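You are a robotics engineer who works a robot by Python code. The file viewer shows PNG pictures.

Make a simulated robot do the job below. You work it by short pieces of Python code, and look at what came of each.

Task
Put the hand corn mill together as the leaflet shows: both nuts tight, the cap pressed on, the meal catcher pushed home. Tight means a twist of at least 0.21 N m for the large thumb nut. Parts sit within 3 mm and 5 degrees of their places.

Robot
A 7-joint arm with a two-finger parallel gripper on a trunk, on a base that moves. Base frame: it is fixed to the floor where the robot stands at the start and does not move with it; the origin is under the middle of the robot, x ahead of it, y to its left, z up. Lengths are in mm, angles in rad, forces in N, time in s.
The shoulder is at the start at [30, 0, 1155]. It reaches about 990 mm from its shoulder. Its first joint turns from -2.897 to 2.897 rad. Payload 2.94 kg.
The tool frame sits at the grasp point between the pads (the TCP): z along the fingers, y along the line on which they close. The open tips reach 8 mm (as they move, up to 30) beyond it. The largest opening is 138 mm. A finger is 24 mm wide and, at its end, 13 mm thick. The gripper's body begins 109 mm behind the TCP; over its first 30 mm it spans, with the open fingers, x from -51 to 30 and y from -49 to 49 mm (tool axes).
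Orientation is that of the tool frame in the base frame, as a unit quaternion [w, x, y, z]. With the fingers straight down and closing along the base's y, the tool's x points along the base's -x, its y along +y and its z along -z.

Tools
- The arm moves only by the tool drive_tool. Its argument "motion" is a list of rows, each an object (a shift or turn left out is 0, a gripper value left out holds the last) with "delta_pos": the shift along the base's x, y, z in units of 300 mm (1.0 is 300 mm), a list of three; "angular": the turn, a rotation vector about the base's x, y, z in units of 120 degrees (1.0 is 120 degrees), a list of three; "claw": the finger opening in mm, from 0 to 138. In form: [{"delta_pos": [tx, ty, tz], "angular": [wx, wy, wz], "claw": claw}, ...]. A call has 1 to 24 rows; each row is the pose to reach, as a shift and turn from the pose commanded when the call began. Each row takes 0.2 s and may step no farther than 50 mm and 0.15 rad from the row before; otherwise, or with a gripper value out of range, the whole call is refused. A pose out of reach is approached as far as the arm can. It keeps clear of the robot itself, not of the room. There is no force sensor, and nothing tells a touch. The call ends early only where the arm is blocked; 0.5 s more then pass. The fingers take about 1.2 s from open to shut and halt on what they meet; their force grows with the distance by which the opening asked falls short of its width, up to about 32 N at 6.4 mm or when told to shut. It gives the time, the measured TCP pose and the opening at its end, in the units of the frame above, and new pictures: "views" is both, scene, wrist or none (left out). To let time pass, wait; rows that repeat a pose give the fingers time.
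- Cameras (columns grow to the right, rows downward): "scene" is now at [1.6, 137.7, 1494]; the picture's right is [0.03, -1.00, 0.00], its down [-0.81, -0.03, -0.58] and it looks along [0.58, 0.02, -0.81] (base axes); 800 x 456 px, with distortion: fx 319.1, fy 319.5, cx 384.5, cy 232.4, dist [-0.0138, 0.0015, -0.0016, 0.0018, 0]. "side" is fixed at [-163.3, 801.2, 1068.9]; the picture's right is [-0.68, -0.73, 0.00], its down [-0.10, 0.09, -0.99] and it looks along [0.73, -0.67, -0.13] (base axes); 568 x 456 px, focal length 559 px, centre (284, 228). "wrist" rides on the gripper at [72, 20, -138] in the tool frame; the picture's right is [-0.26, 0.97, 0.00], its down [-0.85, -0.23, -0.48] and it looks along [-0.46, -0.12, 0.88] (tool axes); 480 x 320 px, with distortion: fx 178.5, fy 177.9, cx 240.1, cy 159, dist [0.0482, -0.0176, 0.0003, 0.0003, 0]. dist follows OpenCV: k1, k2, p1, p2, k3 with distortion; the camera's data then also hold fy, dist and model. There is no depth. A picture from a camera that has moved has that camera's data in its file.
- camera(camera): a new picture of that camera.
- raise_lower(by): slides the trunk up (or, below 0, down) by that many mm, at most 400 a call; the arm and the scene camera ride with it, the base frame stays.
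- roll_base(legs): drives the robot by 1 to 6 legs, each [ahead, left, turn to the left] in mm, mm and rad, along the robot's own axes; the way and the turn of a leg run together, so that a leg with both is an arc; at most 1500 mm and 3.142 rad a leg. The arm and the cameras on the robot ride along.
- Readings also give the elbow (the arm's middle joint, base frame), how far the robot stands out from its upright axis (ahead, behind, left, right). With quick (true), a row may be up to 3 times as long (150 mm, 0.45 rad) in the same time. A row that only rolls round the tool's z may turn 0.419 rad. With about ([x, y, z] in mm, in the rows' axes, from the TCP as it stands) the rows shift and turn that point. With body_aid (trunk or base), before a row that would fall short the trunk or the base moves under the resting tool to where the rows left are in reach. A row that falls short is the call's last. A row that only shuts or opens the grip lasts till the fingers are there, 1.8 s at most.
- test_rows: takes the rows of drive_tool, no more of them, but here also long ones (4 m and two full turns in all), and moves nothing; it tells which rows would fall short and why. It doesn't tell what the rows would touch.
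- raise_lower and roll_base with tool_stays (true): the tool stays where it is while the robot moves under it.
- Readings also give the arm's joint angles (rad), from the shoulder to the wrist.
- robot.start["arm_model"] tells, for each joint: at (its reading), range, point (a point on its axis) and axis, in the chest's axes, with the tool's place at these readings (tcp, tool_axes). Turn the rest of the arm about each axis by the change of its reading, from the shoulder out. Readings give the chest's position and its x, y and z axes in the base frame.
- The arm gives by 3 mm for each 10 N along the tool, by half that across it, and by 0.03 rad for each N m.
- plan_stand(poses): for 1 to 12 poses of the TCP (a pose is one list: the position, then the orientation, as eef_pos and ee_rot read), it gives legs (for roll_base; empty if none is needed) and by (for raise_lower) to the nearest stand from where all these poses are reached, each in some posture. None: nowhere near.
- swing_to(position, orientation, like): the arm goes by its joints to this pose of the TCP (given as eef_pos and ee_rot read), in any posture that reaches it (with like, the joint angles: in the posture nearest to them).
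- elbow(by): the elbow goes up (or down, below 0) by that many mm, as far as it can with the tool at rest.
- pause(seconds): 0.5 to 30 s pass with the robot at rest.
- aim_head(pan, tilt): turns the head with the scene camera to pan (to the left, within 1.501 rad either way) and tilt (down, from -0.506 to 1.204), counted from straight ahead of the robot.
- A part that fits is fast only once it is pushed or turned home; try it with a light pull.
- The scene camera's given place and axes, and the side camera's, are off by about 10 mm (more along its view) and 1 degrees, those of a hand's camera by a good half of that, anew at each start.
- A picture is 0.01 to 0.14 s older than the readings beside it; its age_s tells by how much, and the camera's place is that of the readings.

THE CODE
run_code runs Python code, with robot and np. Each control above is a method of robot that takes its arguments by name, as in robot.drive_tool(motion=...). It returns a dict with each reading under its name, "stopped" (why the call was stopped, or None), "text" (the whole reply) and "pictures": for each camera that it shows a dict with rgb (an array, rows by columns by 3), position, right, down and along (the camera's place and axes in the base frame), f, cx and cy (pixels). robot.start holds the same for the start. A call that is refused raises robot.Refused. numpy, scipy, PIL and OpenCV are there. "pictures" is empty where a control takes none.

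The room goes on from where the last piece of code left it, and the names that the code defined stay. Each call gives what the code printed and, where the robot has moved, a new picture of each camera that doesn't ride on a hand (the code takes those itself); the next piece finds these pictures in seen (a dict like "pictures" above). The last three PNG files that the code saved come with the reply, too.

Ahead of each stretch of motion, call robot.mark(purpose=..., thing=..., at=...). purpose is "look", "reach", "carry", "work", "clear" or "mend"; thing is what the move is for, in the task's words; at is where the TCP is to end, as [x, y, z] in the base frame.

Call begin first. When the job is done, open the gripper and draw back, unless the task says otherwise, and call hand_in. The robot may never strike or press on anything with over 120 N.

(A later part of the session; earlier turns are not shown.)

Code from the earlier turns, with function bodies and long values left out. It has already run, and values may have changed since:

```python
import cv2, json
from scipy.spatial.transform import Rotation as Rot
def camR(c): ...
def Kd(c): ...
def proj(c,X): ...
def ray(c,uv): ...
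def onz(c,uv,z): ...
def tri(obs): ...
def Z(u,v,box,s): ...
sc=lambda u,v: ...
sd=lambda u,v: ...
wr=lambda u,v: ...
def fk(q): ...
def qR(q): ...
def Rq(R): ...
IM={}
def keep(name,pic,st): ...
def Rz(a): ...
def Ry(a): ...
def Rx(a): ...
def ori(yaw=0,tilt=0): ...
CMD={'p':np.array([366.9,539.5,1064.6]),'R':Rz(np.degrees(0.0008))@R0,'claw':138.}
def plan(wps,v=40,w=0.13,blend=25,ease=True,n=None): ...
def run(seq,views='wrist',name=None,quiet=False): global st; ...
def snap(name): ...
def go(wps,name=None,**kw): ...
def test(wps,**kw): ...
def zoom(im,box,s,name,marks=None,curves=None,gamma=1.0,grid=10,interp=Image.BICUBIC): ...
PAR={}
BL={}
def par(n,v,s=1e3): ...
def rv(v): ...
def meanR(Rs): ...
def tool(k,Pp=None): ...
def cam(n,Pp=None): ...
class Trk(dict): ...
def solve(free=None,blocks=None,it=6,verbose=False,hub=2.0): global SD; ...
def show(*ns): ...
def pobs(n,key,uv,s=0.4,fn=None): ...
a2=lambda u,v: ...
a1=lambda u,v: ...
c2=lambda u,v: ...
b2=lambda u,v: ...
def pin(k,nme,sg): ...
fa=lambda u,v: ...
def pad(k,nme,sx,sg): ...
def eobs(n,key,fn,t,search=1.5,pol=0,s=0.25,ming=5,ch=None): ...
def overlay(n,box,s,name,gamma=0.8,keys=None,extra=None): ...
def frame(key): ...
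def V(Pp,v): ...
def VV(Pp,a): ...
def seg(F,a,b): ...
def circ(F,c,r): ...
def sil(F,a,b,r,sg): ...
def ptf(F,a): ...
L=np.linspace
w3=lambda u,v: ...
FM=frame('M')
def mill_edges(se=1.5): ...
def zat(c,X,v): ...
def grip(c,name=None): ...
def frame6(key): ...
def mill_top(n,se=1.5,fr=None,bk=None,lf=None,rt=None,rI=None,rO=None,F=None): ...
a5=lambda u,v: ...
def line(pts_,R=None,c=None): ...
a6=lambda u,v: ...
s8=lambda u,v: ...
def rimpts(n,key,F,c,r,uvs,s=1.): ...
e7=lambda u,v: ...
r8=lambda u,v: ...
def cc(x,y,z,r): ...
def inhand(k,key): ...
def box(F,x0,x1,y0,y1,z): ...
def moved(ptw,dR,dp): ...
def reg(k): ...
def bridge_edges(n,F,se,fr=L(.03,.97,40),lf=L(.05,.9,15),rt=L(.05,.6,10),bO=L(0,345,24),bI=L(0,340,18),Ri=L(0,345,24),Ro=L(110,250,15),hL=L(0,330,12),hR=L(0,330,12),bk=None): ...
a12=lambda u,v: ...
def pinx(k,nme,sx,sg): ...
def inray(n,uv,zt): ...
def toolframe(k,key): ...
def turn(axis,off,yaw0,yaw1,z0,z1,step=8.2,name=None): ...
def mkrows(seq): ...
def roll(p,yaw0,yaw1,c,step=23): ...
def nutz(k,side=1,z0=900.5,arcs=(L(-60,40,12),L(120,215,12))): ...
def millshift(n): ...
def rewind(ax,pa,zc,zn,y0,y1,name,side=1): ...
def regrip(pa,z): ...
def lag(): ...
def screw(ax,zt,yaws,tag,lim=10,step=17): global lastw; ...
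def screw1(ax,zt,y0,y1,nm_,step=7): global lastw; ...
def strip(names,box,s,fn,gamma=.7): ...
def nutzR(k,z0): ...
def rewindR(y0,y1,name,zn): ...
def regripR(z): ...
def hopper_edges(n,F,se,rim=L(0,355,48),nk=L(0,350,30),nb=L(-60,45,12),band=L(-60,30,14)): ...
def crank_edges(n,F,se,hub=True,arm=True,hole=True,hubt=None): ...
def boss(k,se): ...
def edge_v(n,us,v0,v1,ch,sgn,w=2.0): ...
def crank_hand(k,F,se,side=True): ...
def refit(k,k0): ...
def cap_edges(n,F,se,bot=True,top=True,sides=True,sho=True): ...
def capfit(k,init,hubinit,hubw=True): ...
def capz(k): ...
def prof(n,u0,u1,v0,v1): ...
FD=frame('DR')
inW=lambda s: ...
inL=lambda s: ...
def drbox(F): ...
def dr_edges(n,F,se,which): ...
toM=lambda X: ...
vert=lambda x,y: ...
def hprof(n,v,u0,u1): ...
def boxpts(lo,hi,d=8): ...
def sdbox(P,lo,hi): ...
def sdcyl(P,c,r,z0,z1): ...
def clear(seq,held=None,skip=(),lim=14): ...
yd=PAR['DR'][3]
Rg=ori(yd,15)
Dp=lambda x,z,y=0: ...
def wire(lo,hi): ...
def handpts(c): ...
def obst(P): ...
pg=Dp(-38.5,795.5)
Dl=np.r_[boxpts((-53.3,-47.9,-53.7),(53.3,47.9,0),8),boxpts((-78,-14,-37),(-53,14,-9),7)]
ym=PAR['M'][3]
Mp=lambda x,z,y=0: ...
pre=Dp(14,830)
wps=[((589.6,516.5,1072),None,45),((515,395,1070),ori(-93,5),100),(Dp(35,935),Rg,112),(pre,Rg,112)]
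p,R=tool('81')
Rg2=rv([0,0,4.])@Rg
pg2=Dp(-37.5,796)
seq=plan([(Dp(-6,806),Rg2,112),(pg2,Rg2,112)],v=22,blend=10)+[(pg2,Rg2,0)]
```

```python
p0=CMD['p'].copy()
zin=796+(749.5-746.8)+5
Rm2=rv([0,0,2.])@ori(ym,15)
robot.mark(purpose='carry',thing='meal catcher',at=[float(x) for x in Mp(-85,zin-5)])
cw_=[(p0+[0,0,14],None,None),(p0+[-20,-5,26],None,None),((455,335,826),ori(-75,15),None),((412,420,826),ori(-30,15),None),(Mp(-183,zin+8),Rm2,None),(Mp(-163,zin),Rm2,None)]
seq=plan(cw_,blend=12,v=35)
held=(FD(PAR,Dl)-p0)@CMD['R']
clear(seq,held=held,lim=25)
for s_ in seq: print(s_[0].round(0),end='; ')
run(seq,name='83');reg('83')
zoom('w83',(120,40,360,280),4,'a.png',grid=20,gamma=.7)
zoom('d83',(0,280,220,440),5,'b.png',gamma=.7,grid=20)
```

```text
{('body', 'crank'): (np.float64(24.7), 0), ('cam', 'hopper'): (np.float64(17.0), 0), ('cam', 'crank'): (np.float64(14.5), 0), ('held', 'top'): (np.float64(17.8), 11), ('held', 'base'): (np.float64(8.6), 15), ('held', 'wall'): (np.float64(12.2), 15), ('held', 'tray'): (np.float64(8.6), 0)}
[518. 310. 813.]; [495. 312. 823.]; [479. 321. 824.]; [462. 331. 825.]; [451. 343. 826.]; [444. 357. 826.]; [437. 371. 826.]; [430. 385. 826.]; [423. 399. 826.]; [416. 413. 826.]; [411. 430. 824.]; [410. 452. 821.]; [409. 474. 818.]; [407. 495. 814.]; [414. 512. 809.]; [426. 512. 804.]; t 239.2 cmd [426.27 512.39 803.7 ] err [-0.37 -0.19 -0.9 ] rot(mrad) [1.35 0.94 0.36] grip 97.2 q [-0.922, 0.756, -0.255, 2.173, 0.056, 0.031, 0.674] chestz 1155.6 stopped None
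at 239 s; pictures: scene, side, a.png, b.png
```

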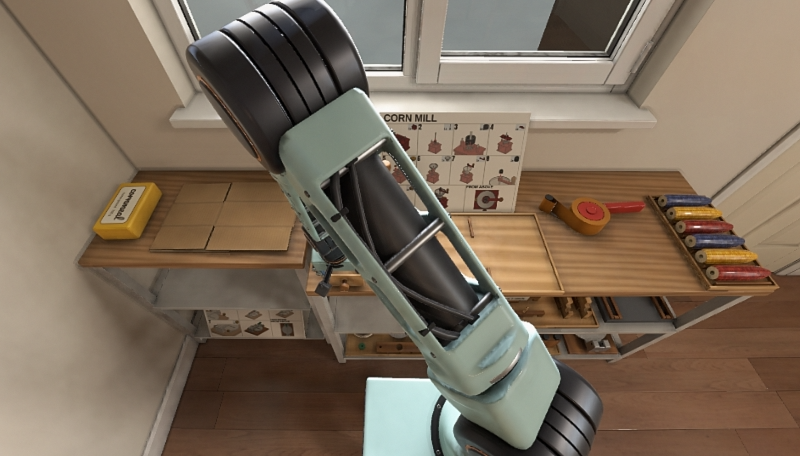

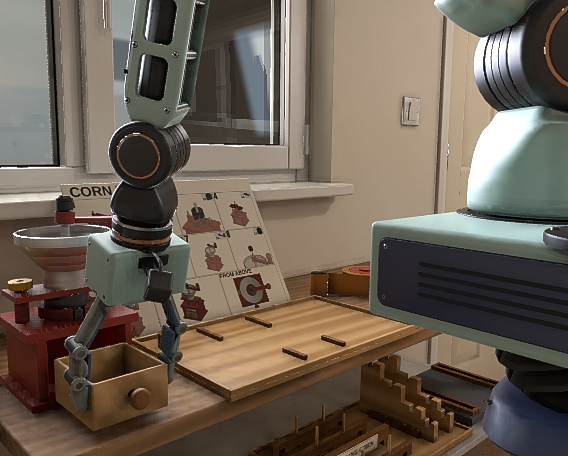

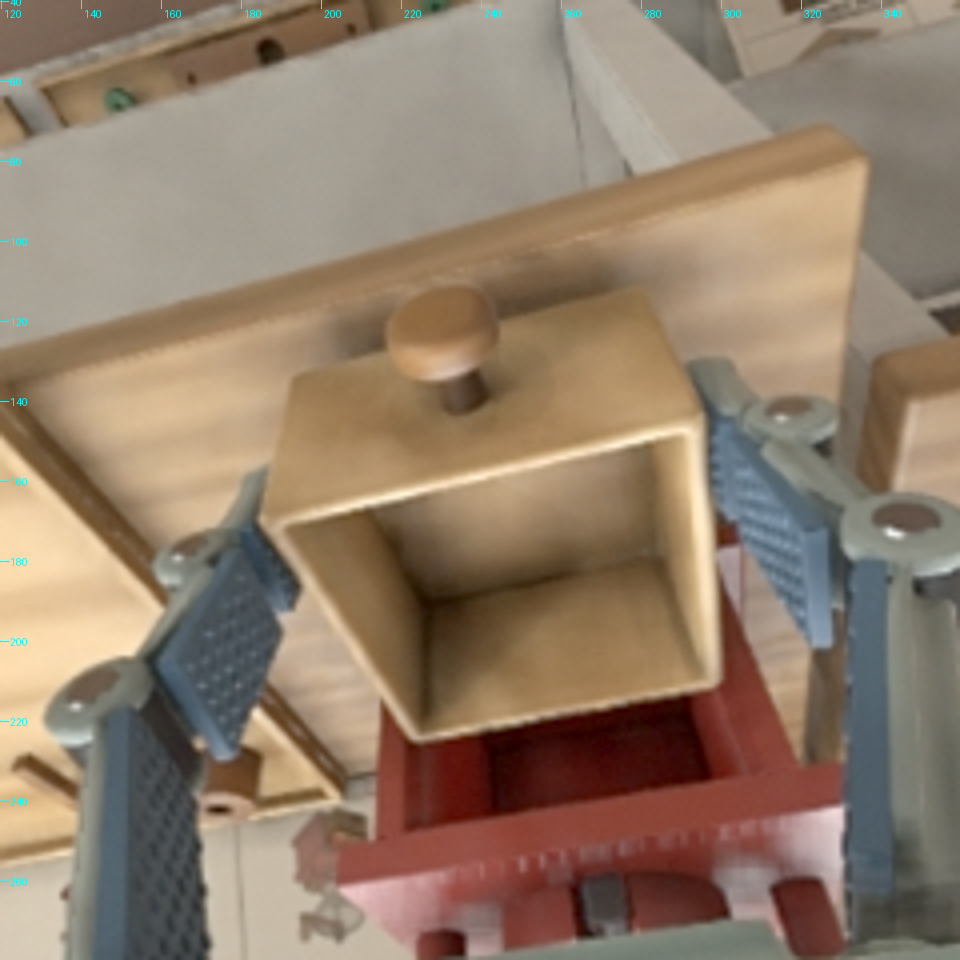

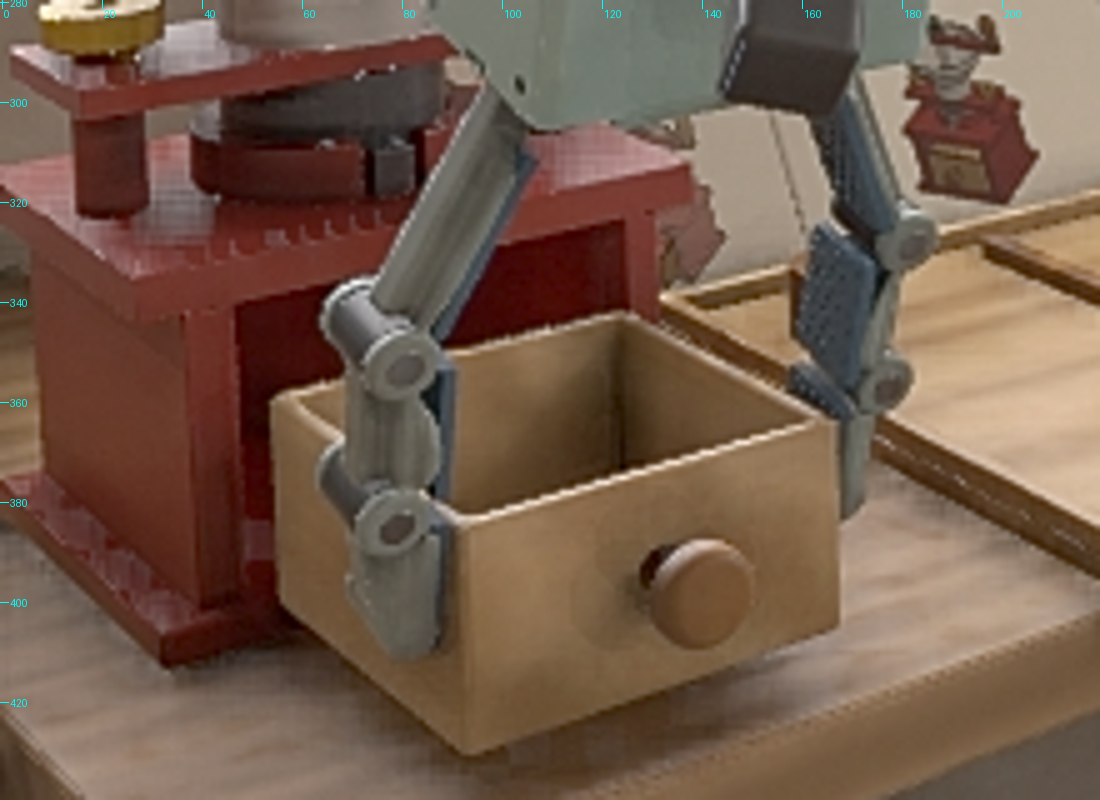

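```python
def mill_front(n,se):
    eobs(n,'mfb',seg(FM,(-60,-68,-10),(-60,60,-10)),L(0,1,14),search=se,s=.35,ming=3)
    eobs(n,'mft',seg(FM,(-60,-70,0),(-60,60,0)),L(0,1,14),search=se,s=.5,ming=3)
    eobs(n,'mfr',seg(FM,(-60,'-mY',-1),(-60,'-mY',-9)),L(0,1,4),search=se,s=.4)
    eobs(n,'mfr2',seg(FM,(-57,'-mY',0),(-25,'-mY',0)),L(0,1,6),search=se,s=.4)
    eobs(n,'mwr',seg(FM,('cF','-cO',-45),('cF','-cO',-14)),L(0,1,8),search=se,s=.3)
    eobs(n,'mwl',seg(FM,('cF','cO',-65),('cF','cO',-14)),L(0,1,10),search=se,s=.3)
def drfit(k,init,wside,dside,mill=True):
    par('D'+k,init,[3,3,3,2,2,2]);F=frame6('D'+k)
    for se in (2,1.2):
        dr_edges('w'+k,F,se,wside);dr_edges('d'+k,F,se,dside)
        if mill: mill_front('w'+k,se)
        solve(it=4,free=['D'+k,'T'+k])
    show('D'+k,'T'+k)
    C=toM(F(PAR,np.array([[x*PAR['dL'][0],y*PAR['dW'][0],PAR['dH'][0]] for x in(1,-1) for y in(1,-1)])));C[:,2]-=PAR['mbz'][0]
    print('bottom corners BL,BR,FL,FR in the mill frame, z over its floor\n',C,'\nTCP',toM(tool(k)[0]))
    return F
p83,R83=tool('83');p82,R82=tool('82')
c0=p83+R83@R82.T@(PAR['DR'][:3]-p82)
F83=drfit('83',list(c0)+[1.1,0,0],['Fo','Fi','Lo','Li','Ro','Ri','Bo','Bi','FR',('FL',.5,.95),'Fb'],['BL','FL',('FR',.5,.95),'Fb','Lb','Fo','Ro',('Bo',.05,.5)])
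overlay('w83',(170,95,340,280),6,'a.png',gamma=.7)
overlay('d83',(40,330,180,440),7,'b.png',gamma=.7)
```

```text
D83 [463.73 513.61 807.92   1.3    0.09   0.09] +- [0.29 0.14 0.16 0.1  0.17 0.1 ]
T83 [-0.18  0.47  0.41  0.93  0.18 -0.74] +- [0.27 0.14 0.17 1.18 1.12 1.01]
bottom corners BL,BR,FL,FR in the mill frame, z over its floor
 [[ -72.53   48.74    4.65]
 [ -72.08  -46.98    4.5 ]
 [-179.14   48.23    4.82]
 [-178.69  -47.48    4.67]] 
TCP [-163.93    0.6   -37.53]
at 239 s; pictures: a.png, b.png
```

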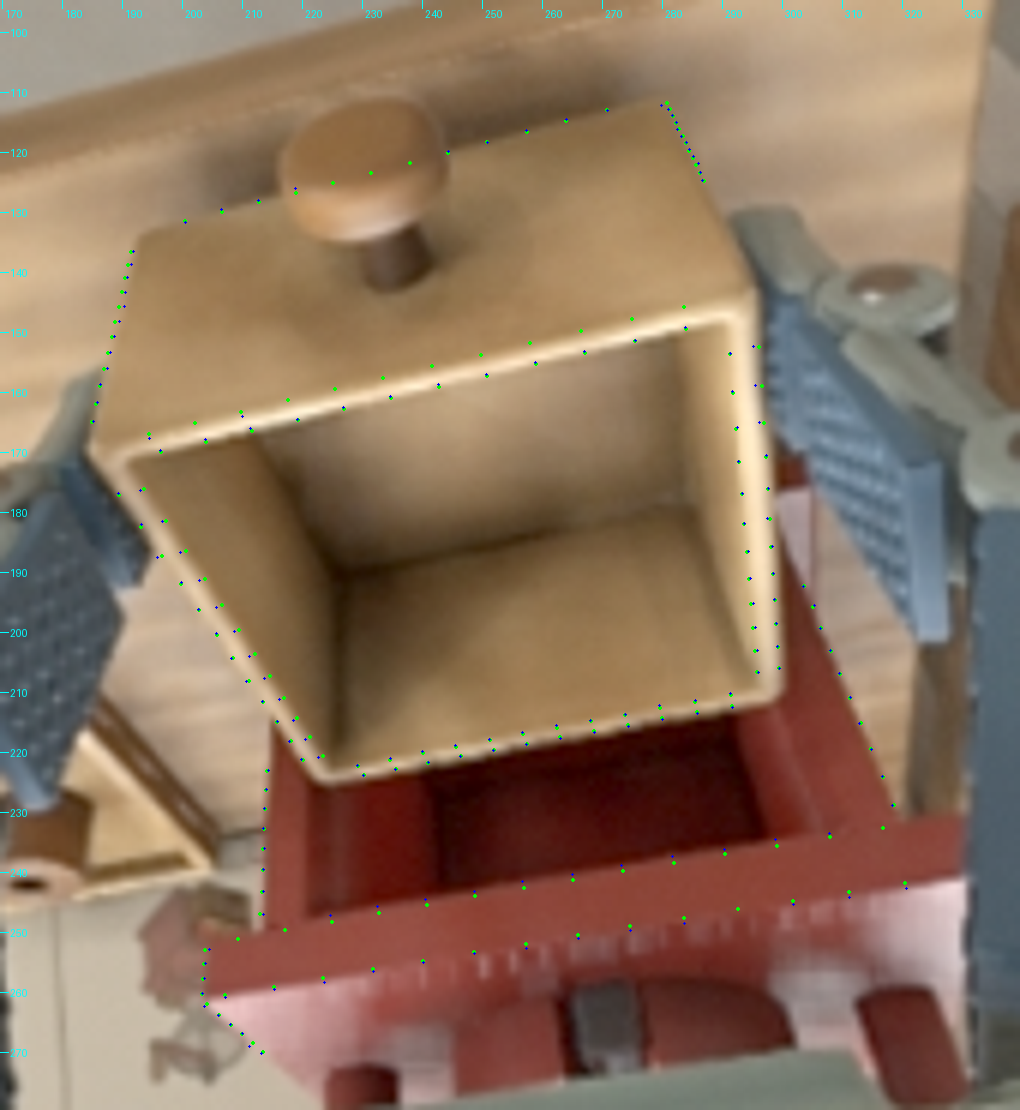

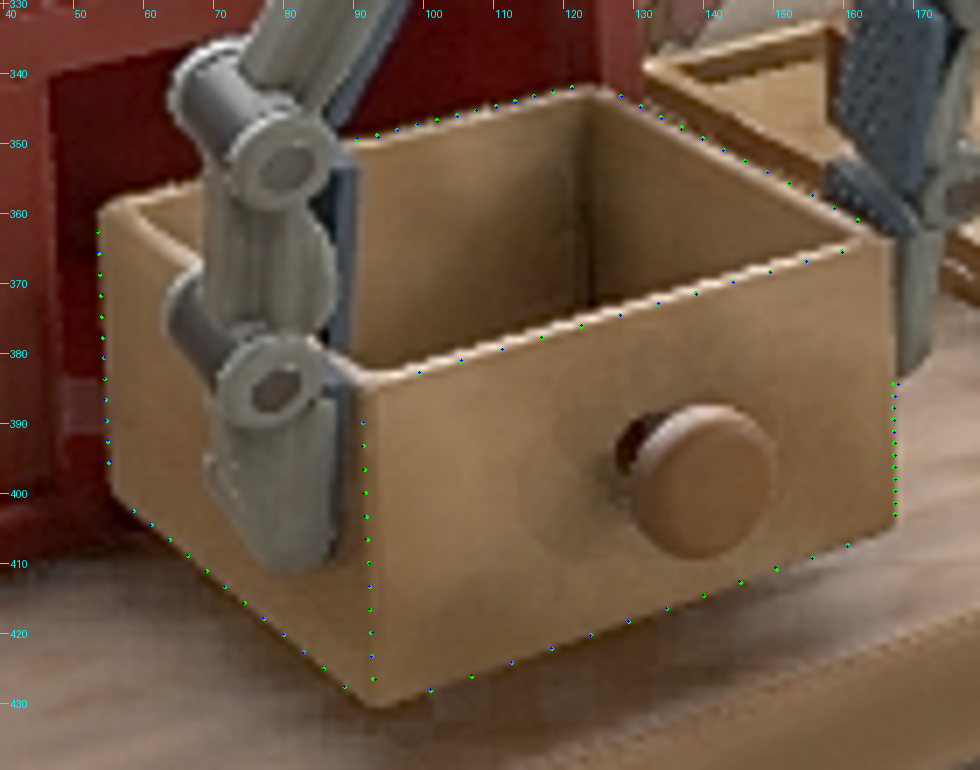

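```python
for se in (2,1.2):
    eobs('w83','cvBR',seg(FM,('cBk','-cI',-88),('cBk','-cI',-55)),L(0,1,8),search=se,s=.4,ming=.7)
    eobs('w83','cvBL',seg(FM,('cBk','cI',-88),('cBk','cI',-55)),L(0,1,8),search=se,s=.4,ming=.7)
    eobs('w83','cvRl',seg(FM,('cD','-cI',-38),('cD','-cI',-16)),L(0,1,8),search=se,s=.4,ming=.7)
    eobs('w83','cvLl',seg(FM,('cD','cI',-38),('cD','cI',-16)),L(0,1,8),search=se,s=.4,ming=.7)
    solve(it=3,free=['cBk','cI','cD'],blocks=[k for k in BL if isinstance(k,tuple) and str(k[1]).startswith('cv') and k[1]!='cvback'])
show('cBk','cI','cD')
ex_=Rz(ym)[:,0];ey_=Rz(ym)[:,1]
Ri=rv([0,0,-4.])@CMD['R'];q0=CMD['p']-0.6*ey_
seq=line([q0+ex_*x+[0,0,z] for x,z in((6,0),(14,-.5),(22,-1),(32,-1.5),(40,-1.5))],R=Ri)
run(seq,name='84');reg('84');print(millshift('d84')[:2])
p84,R84=tool('84');p83,R83=tool('83')
F84=drfit('84',list(p84+R84@R83.T@(PAR['D83'][:3]-p83))+[1.1,0,0],['Fo','Fi',('Lo',.05,.6),('Li',.05,.6),('Ro',.05,.6),('Ri',.05,.6),'FR',('FL',.5,.95),'Fb'],['FL',('FR',.5,.95),'Fb',('Lb',.05,.6),'Fo'])
overlay('w84',(170,95,350,280),5,'a.png',gamma=.7)
overlay('d84',(10,310,170,440),6,'b.png',gamma=.7)
```

```text
cBk [45.44] +- [1.4]
cI [49.11] +- [0.08]
cD [-52.46] +- [0.15]
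t 240.4 cmd [466.28 512.51 802.2 ] err [ 0.22 -0.61 -0.8 ] rot(mrad) [1.61 0.94 2.38] grip 97.2 q [-0.824, 0.791, -0.227, 2.065, 0.028, 0.089, 0.632] chestz 1155.6 stopped None
[0.3  0.01]
D84 [504.28 512.41 806.11   1.68   0.35   0.39] +- [0.27 0.15 0.22 0.16 0.22 0.19]
T84 [-0.18 -0.21  0.    1.72  0.63 -0.89] +- [0.23 0.12 0.15 1.18 1.21 1.1 ]
bottom corners BL,BR,FL,FR in the mill frame, z over its floor
 [[ -32.6    47.41    2.8 ]
 [ -31.52  -48.3     2.2 ]
 [-139.2    46.2     3.51]
 [-138.12  -49.5     2.91]] 
TCP [-123.6    -1.33  -39.48]
at 240 s; pictures: scene, side, a.png, b.png
```

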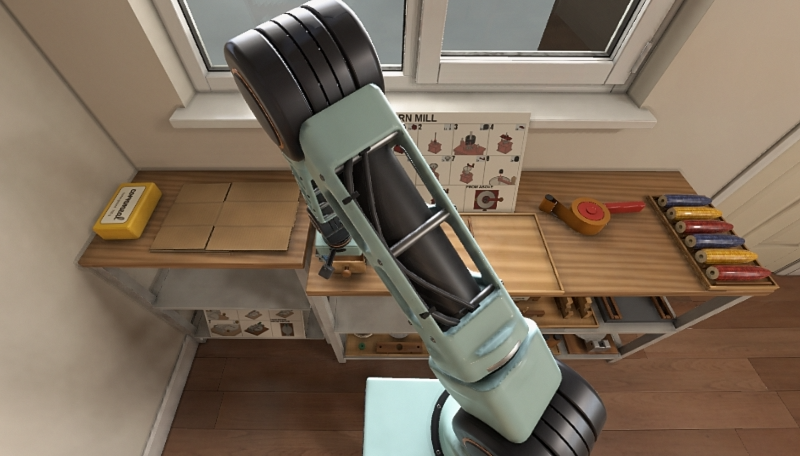

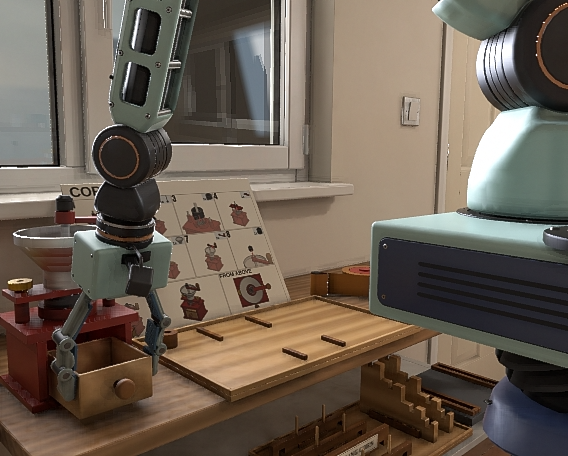

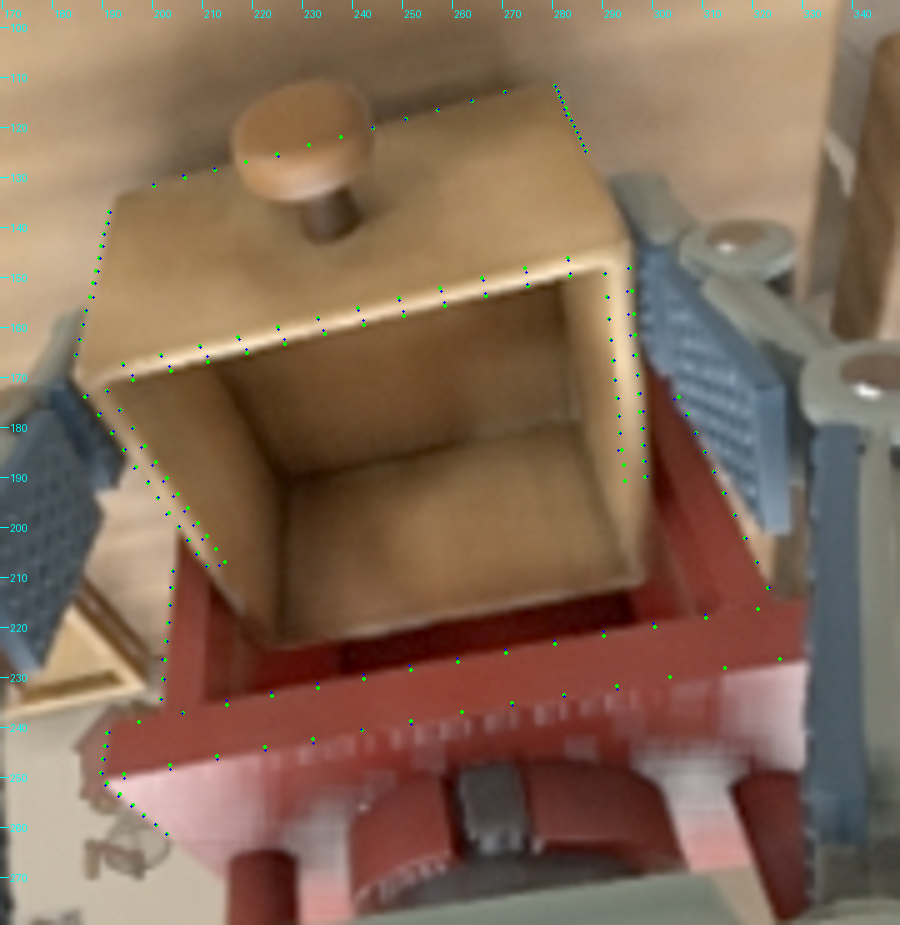

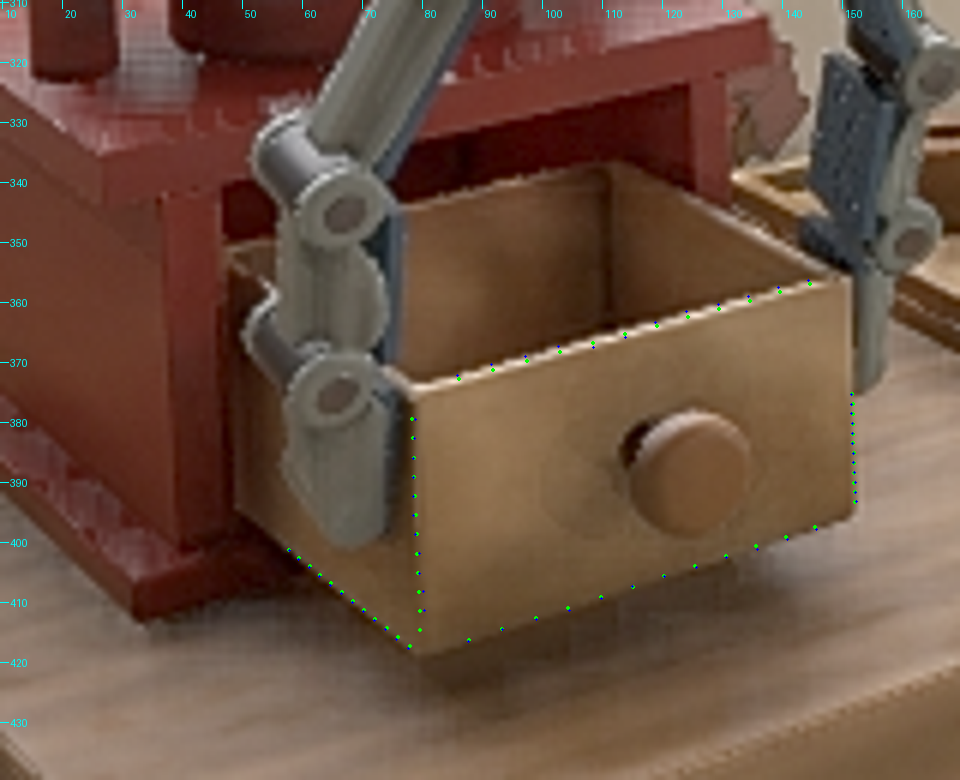

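```python
Ri2=rv([0,0,-5.])@CMD['R'];q0=CMD['p']+1.0*ey_
seq=line([q0+ex_*x+[0,0,z] for x,z in((8,0),(18,0),(28,-.5),(35,-1.2),(37.5,-2.6))],R=Ri2)
clear(seq,lim=15)
run(seq,name='85');reg('85');print(millshift('d85')[:2])
def mill_front(n,se):
    eobs(n,'mfb',seg(FM,(-60,-45,-10),(-60,45,-10)),L(0,1,14),search=se,s=.35,ming=3)
    eobs(n,'mft',seg(FM,(-60,-45,0),(-60,45,0)),L(0,1,14),search=se,s=.5,ming=3)
p85,R85=tool('85');p83,R83=tool('83')
F85=drfit('85',list(p85+R85@R83.T@(PAR['D83'][:3]-p83))+[1.1,0,0],['Fo','Fi',('Lo',.05,.3),('Li',.05,.3),('Ro',.05,.3),('Ri',.05,.3),'FR',('FL',.5,.95),'Fb'],['FL',('FR',.5,.95),'Fb',('Lb',.05,.3),'Fo'])
overlay('w85',(150,95,360,280),5,'a.png',gamma=.7)
overlay('d85',(0,200,180,430),4,'b.png',gamma=.7)
```

```text
{('body', 'hopper'): (np.float64(7.8), 4)}
t 241.7 cmd [503.75 514.18 799.6 ] err [ 0.55 -0.08 -0.  ] rot(mrad) [-1.04 -1.06 -3.06] grip 97.2 q [-0.761, 0.833, -0.211, 1.948, 0.019, 0.157, 0.606] chestz 1155.6 stopped None
[0.45 0.19]
D85 [543.27 514.28 804.14   1.34   1.     0.34] +- [0.54 0.3  0.35 0.22 0.22 0.22]
T85 [ 0.71  0.13  0.2  -0.36 -0.07  0.06] +- [0.52 0.26 0.3  1.24 1.29 1.27]
bottom corners BL,BR,FL,FR in the mill frame, z over its floor
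 [[  6.77  48.87   1.43]
 [  7.27 -46.83  -0.25]
 [-99.84  48.3    2.02]
 [-99.34 -47.4    0.34]] 
TCP [-84.38   0.37 -41.19]
at 242 s; pictures: scene, side, a.png, b.png
```

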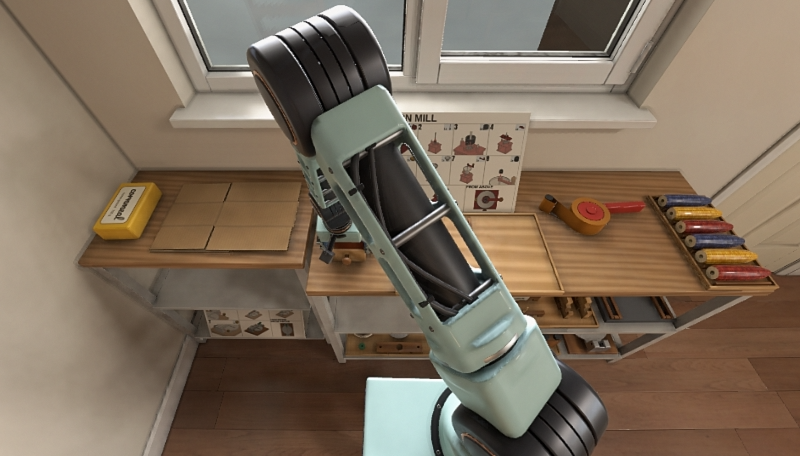

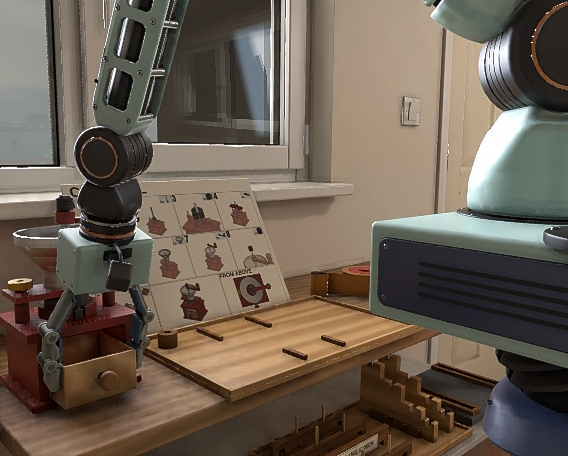

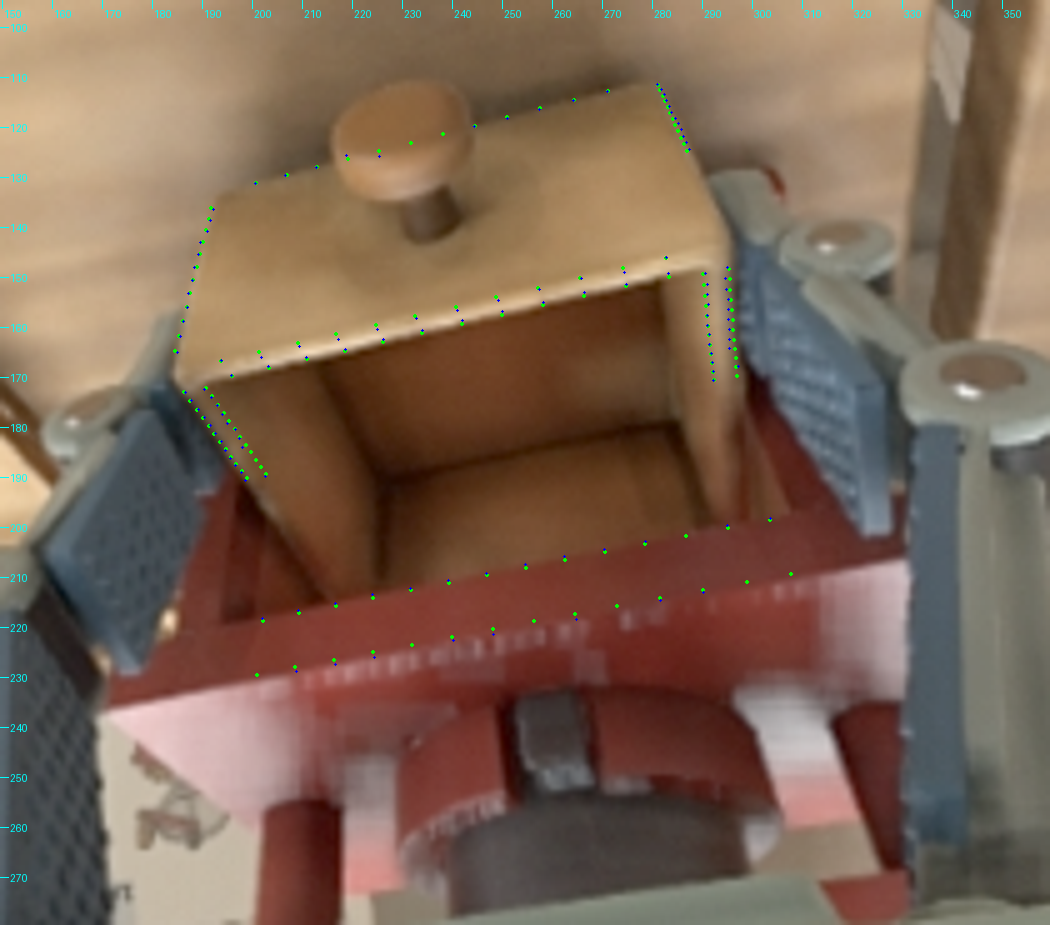

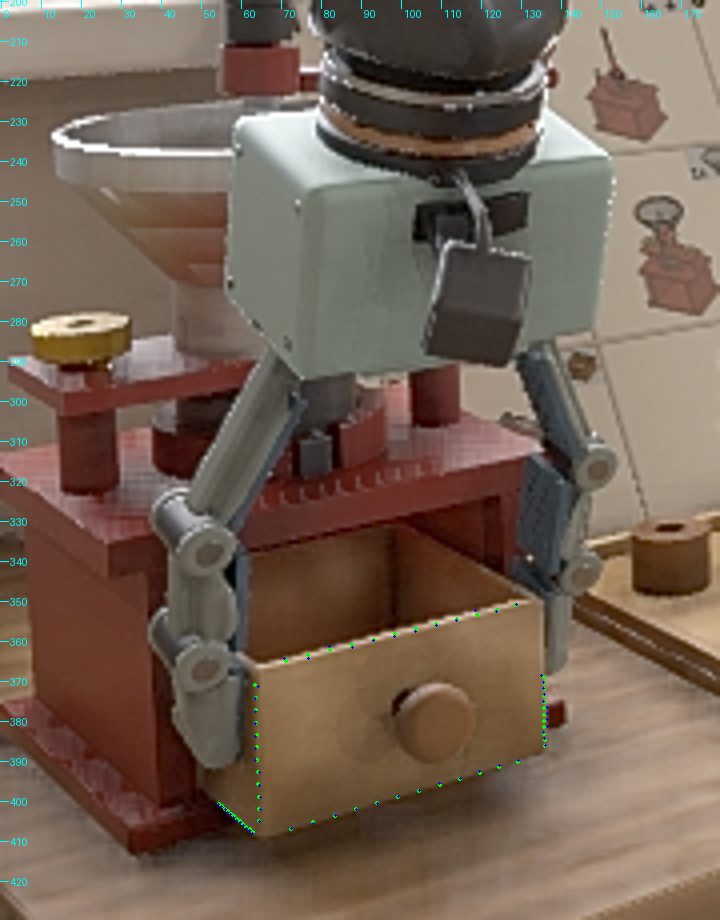

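```python
q0=CMD['p'].copy();Rq=CMD['R'].copy()
pk=Mp(-127.5,796.5,0)
robot.mark(purpose='reach',thing="meal catcher's knob",at=[float(x) for x in pk])
seq=[(q0,Rq,110),(q0-ex_*14,Rq,110),(q0-ex_*34+[0,0,-2],Rq,110),(pk,Rq,110),(pk,Rq,38)]
run(seq,name='86');reg('86');print(millshift('d86')[:2])
p,R=tool('86')
pads=[[p+R@np.array(x) for x in [(-11.5,s*19,-4),(-11.5,s*19,28.7),(11.5,s*19,28.7),(11.5,s*19,-4)]] for s in (1,-1)]
overlay('w86',(150,95,360,280),5,'a.png',gamma=.7,extra=drbox(F85)[:4])
overlay('d86',(20,300,170,430),7,'b.png',gamma=.7,extra=drbox(F85)[:4])
```

```text
t 244.0 cmd [461.77 513.03 796.5 ] err [ 1.73 -0.33 -1.5 ] rot(mrad) [-0.78 -1.06 -5.05] grip 37.8 q [-0.84, 0.808, -0.232, 2.065, 0.044, 0.079, 0.642] chestz 1155.6 stopped None
[0.29 0.1 ]
at 244 s; pictures: scene, side, a.png, b.png
```

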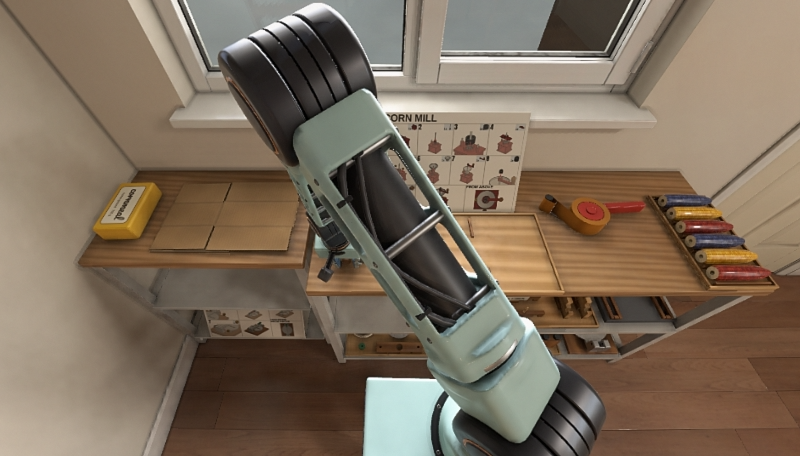

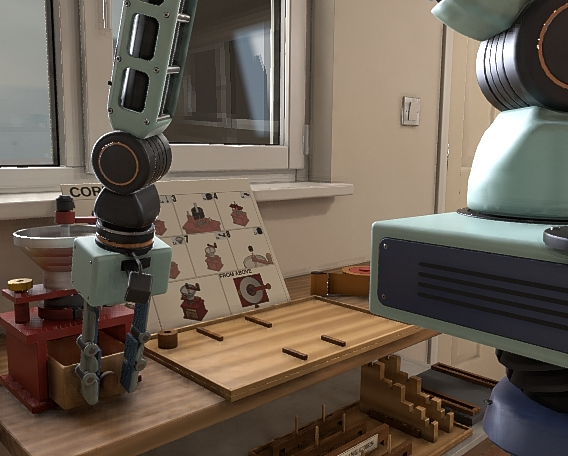

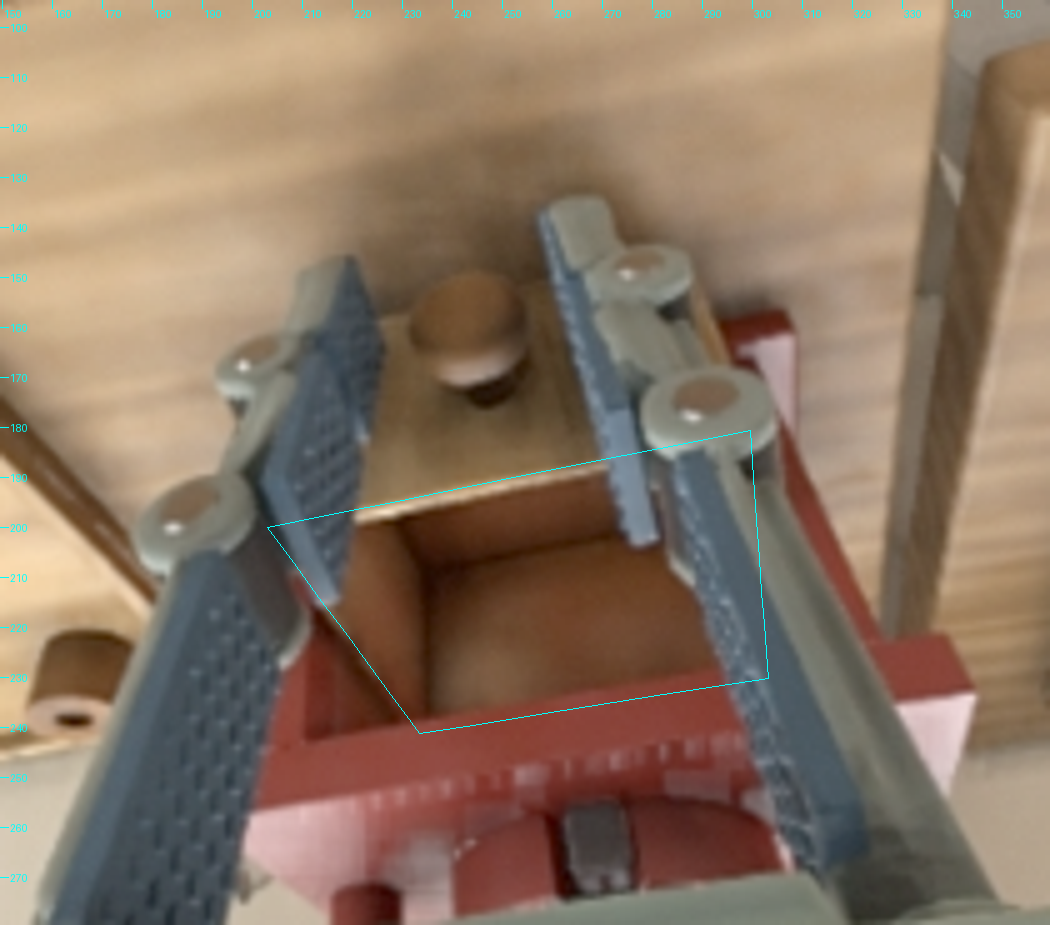

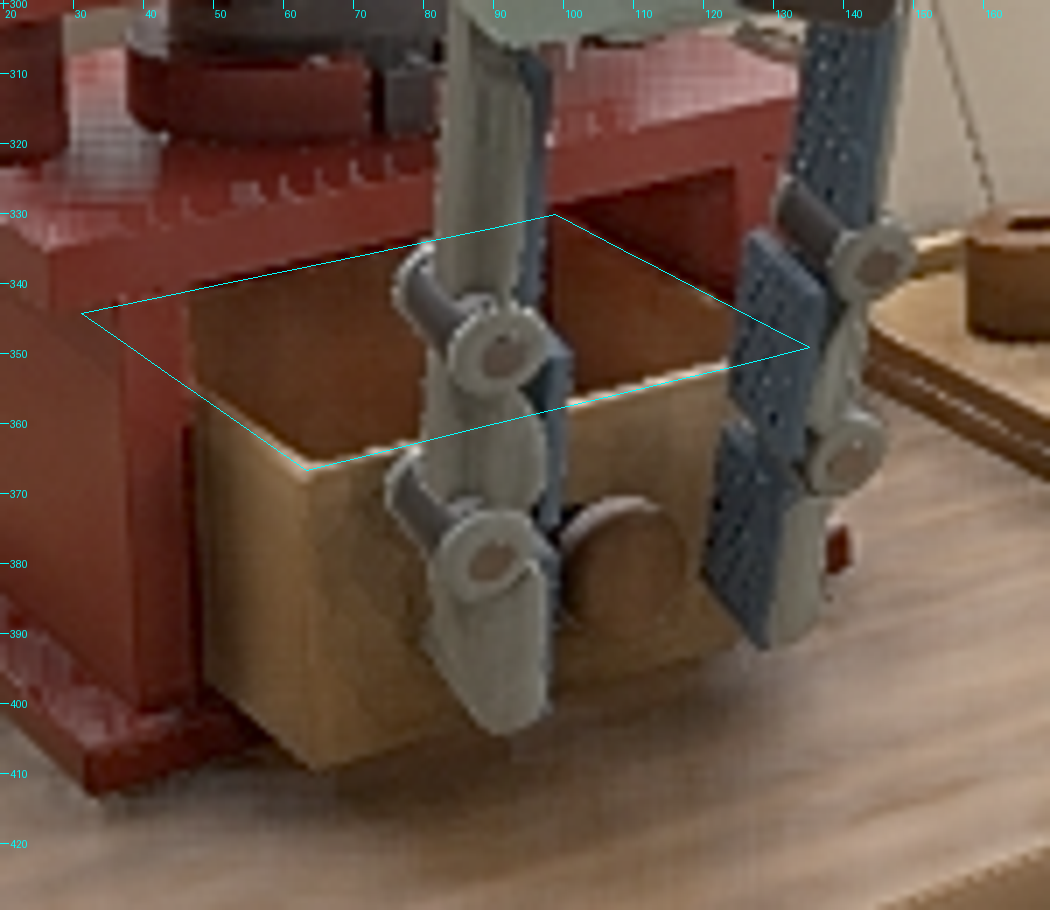

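```python
robot.mark(purpose='work',thing='meal catcher',at=[float(x) for x in Mp(-86,796.5)])
q0=CMD['p'].copy()
seq=[(q0,Rq,0)]+[(q0+ex_*x,Rq,0) for x in (7,17,27,33,37,39.5)]
run(seq,name='87');reg('87');print(millshift('d87')[:2])
def front_fit(k,x0):
    par('D'+k,list(Mp(x0+53.3,803.3))+[ym,0,0],[3,1,.5,.5,.3,.3]);F=frame6('D'+k)
    for se in (2,1.2):
        dr_edges('w'+k,F,se,[('Fo',.3,.7),('Fi',.3,.7)]);dr_edges('d'+k,F,se,[('Fb',.72,.97),('Fo',.45,.62)])
        eobs('w'+k,'mfb',seg(FM,(-60,-20,-10),(-60,20,-10)),L(0,1,10),search=se,s=.35,ming=3)
        eobs('w'+k,'mft',seg(FM,(-60,-20,0),(-60,20,0)),L(0,1,10),search=se,s=.5,ming=3)
        solve(it=4,free=['D'+k,'T'+k])
    print('front face at mill x',toM(F(PAR,np.array([[-PAR['dL'][0],0,0.]]))),'TCP',toM(tool(k)[0]),'cmd',toM(CMD['p']))
    overlay('w'+k,(150,95,360,280),5,'a.png',gamma=.7);overlay('d'+k,(20,300,170,430),7,'b.png',gamma=.7)
front_fit('87',-61.5)
```

```text
t 246.2 cmd [501.26 513.74 796.5 ] err [ 0.74 -0.34 -1.4 ] rot(mrad) [-0.78 -1.06 -5.05] grip 23.3 q [-0.761, 0.841, -0.211, 1.953, 0.024, 0.143, 0.604] chestz 1155.6 stopped None
[ 0.   -0.08]
front face at mill x [[-59.44  -0.18 -36.43]] TCP [-86.86  -0.67 -45.39] cmd [-88.    -0.   -44.22]
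at 246 s; pictures: scene, side, a.png, b.png
```

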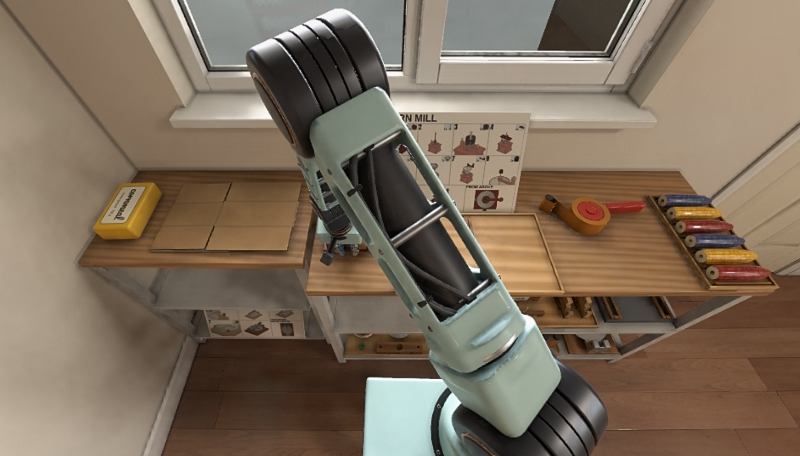

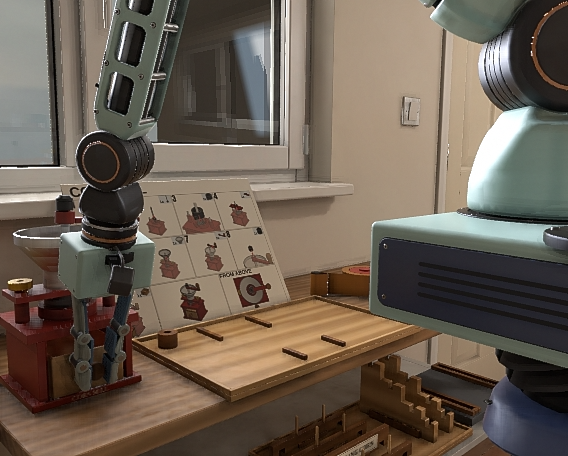

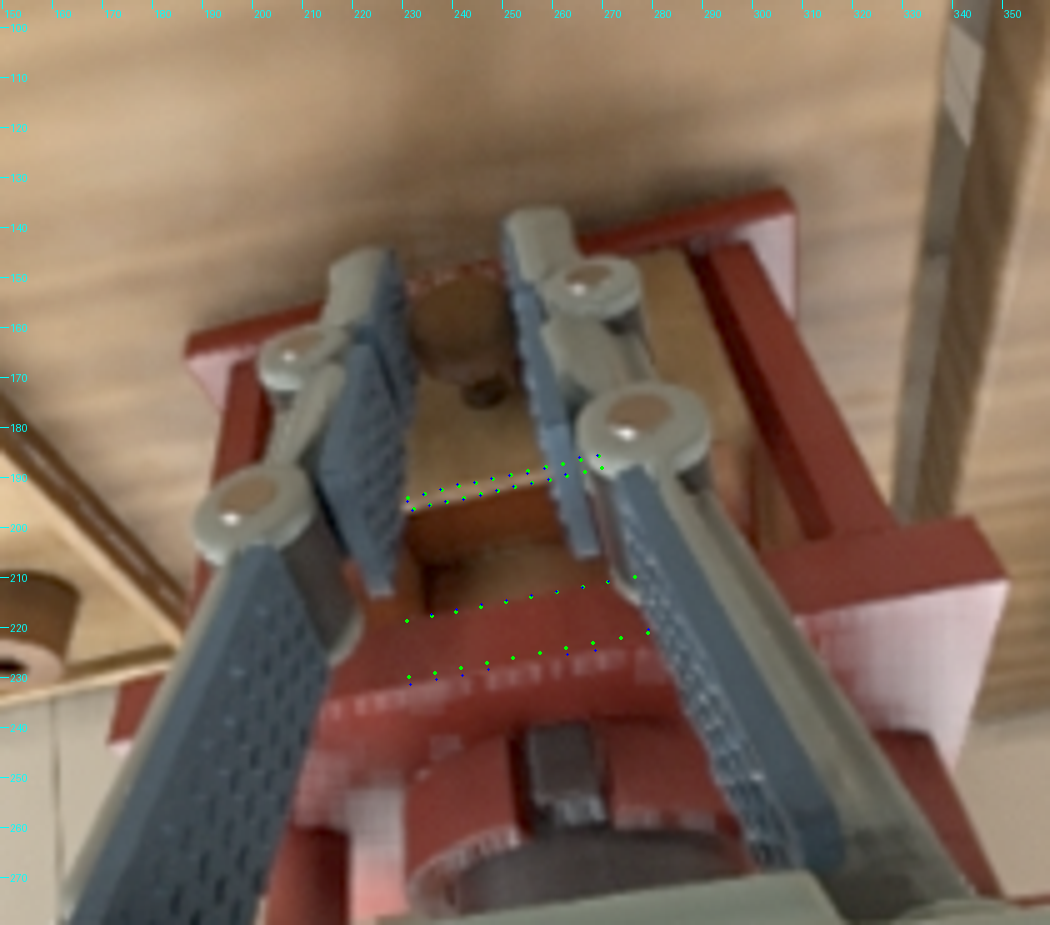

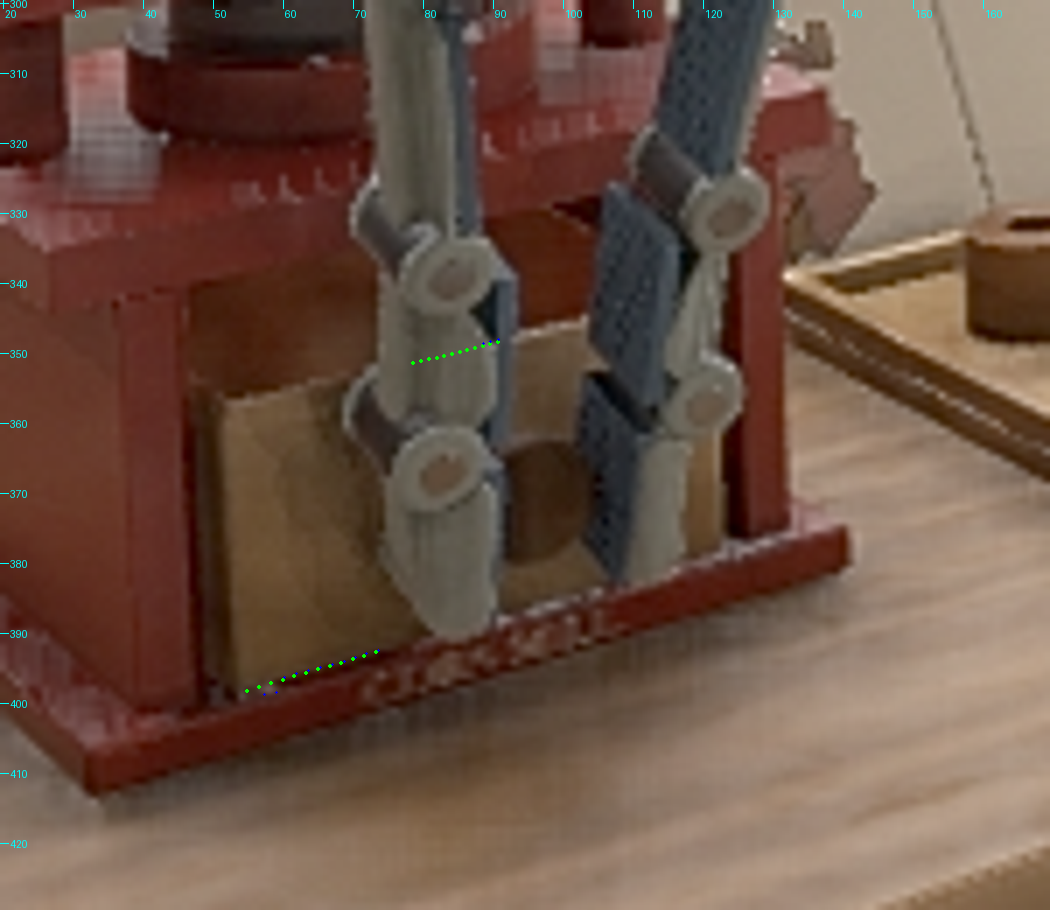

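```python
def ecc(a,b,bx):
    g=lambda n:cv2.cvtColor(np.asarray(IM[n]['rgb']).astype(np.uint8),cv2.COLOR_RGB2GRAY).astype(np.float32)
    u0,v0,u1,v1=bx;Wm=np.eye(2,3,dtype=np.float32);Wm[:,2]=(u0,v0)
    cv2.findTransformECC(g(a)[v0:v1,u0:u1],g(b),Wm,cv2.MOTION_TRANSLATION,(3,80,1e-5),None,3);return Wm[:,2]-(u0,v0)
def rel(k):
    # hand's advance relative to the mill from the wrist picture, and the mill's shift in the side picture
    c=cam('w87');X=FM(PAR,np.array([[-60,70,-5.]]));d=(proj(c,X-ex_)-proj(c,X))[0]
    s=ecc('w87','w'+k,(322,192,358,225));print('hand advanced vs mill %.2f mm'%(s@d/(d@d)),s,'knob in hand',ecc('w87','w'+k,(232,150,254,200)),'mill px',ecc('d87','d'+k,(0,275,45,420)),ecc('d87','d'+k,(125,368,150,392)))
q0=CMD['p'].copy()
run([(q0+ex_*x,Rq,0) for x in (1.6,3.2)],name='88');reg('88');rel('88')
```

```text
t 246.9 cmd [504.46 513.79 796.5 ] err [ 0.24 -1.09  0.9 ] rot(mrad) [-1.04 -1.06 -3.06] grip 23.3 q [-0.756, 0.843, -0.208, 1.946, 0.024, 0.148, 0.6] chestz 1155.6 stopped None
hand advanced vs mill 2.30 mm [ 0.65 -1.51] knob in hand [-0.25  0.  ] mill px [-0.01 -0.02] [-0.    0.01]
at 247 s; pictures: scene, side
```

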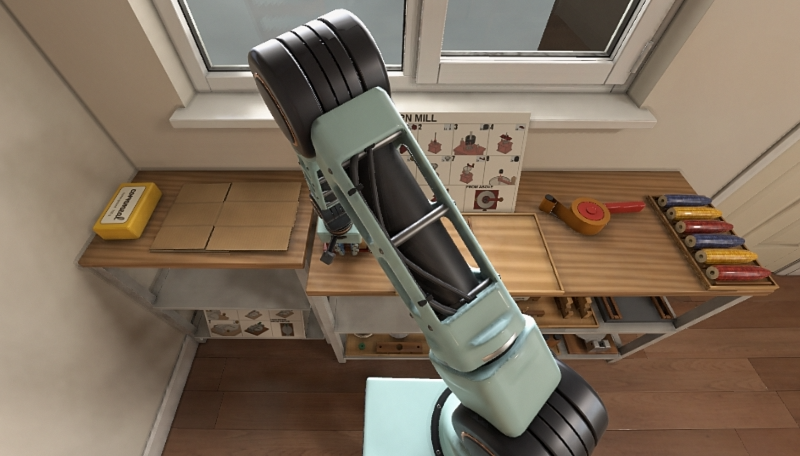

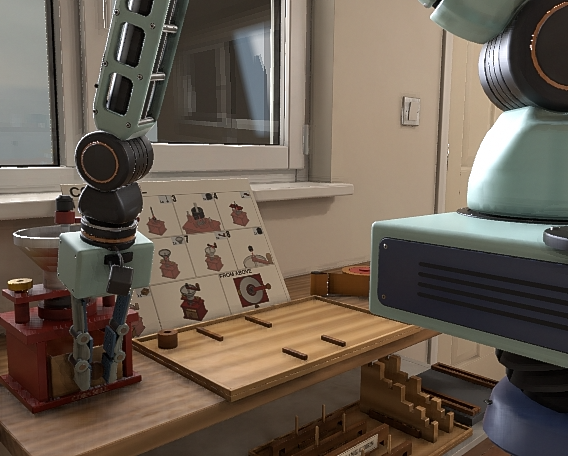

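```python
q0=CMD['p'].copy()
run([(q0+ex_*2.2,Rq,0)],name='89');reg('89');rel('89')
for k in('88','89'): print(k,ecc('d87','d'+k,(49,350,68,396)),ecc('d87','d'+k,(70,355,92,388)))
zoom('w89',(150,95,360,280),5,'a.png',gamma=.7);zoom('d89',(20,300,170,430),7,'b.png',gamma=.7)
```

```text
t 247.5 cmd [506.66 513.83 796.5 ] err [ 1.04 -1.23 -0.9 ] rot(mrad) [-0.78 -1.06 -5.05] grip 23.3 q [-0.749, 0.846, -0.206, 1.936, 0.023, 0.155, 0.597] chestz 1155.6 stopped None
hand advanced vs mill 6.11 mm [ 1.27 -4.11] knob in hand [-0.31  0.02] mill px [-0.01 -0.02] [0.02 0.  ]
88 [-0.46 -0.69] [-0.94 -0.6 ]
89 [-0.9  -1.66] [-1.92 -1.5 ]
at 248 s; pictures: scene, side, a.png, b.png
```

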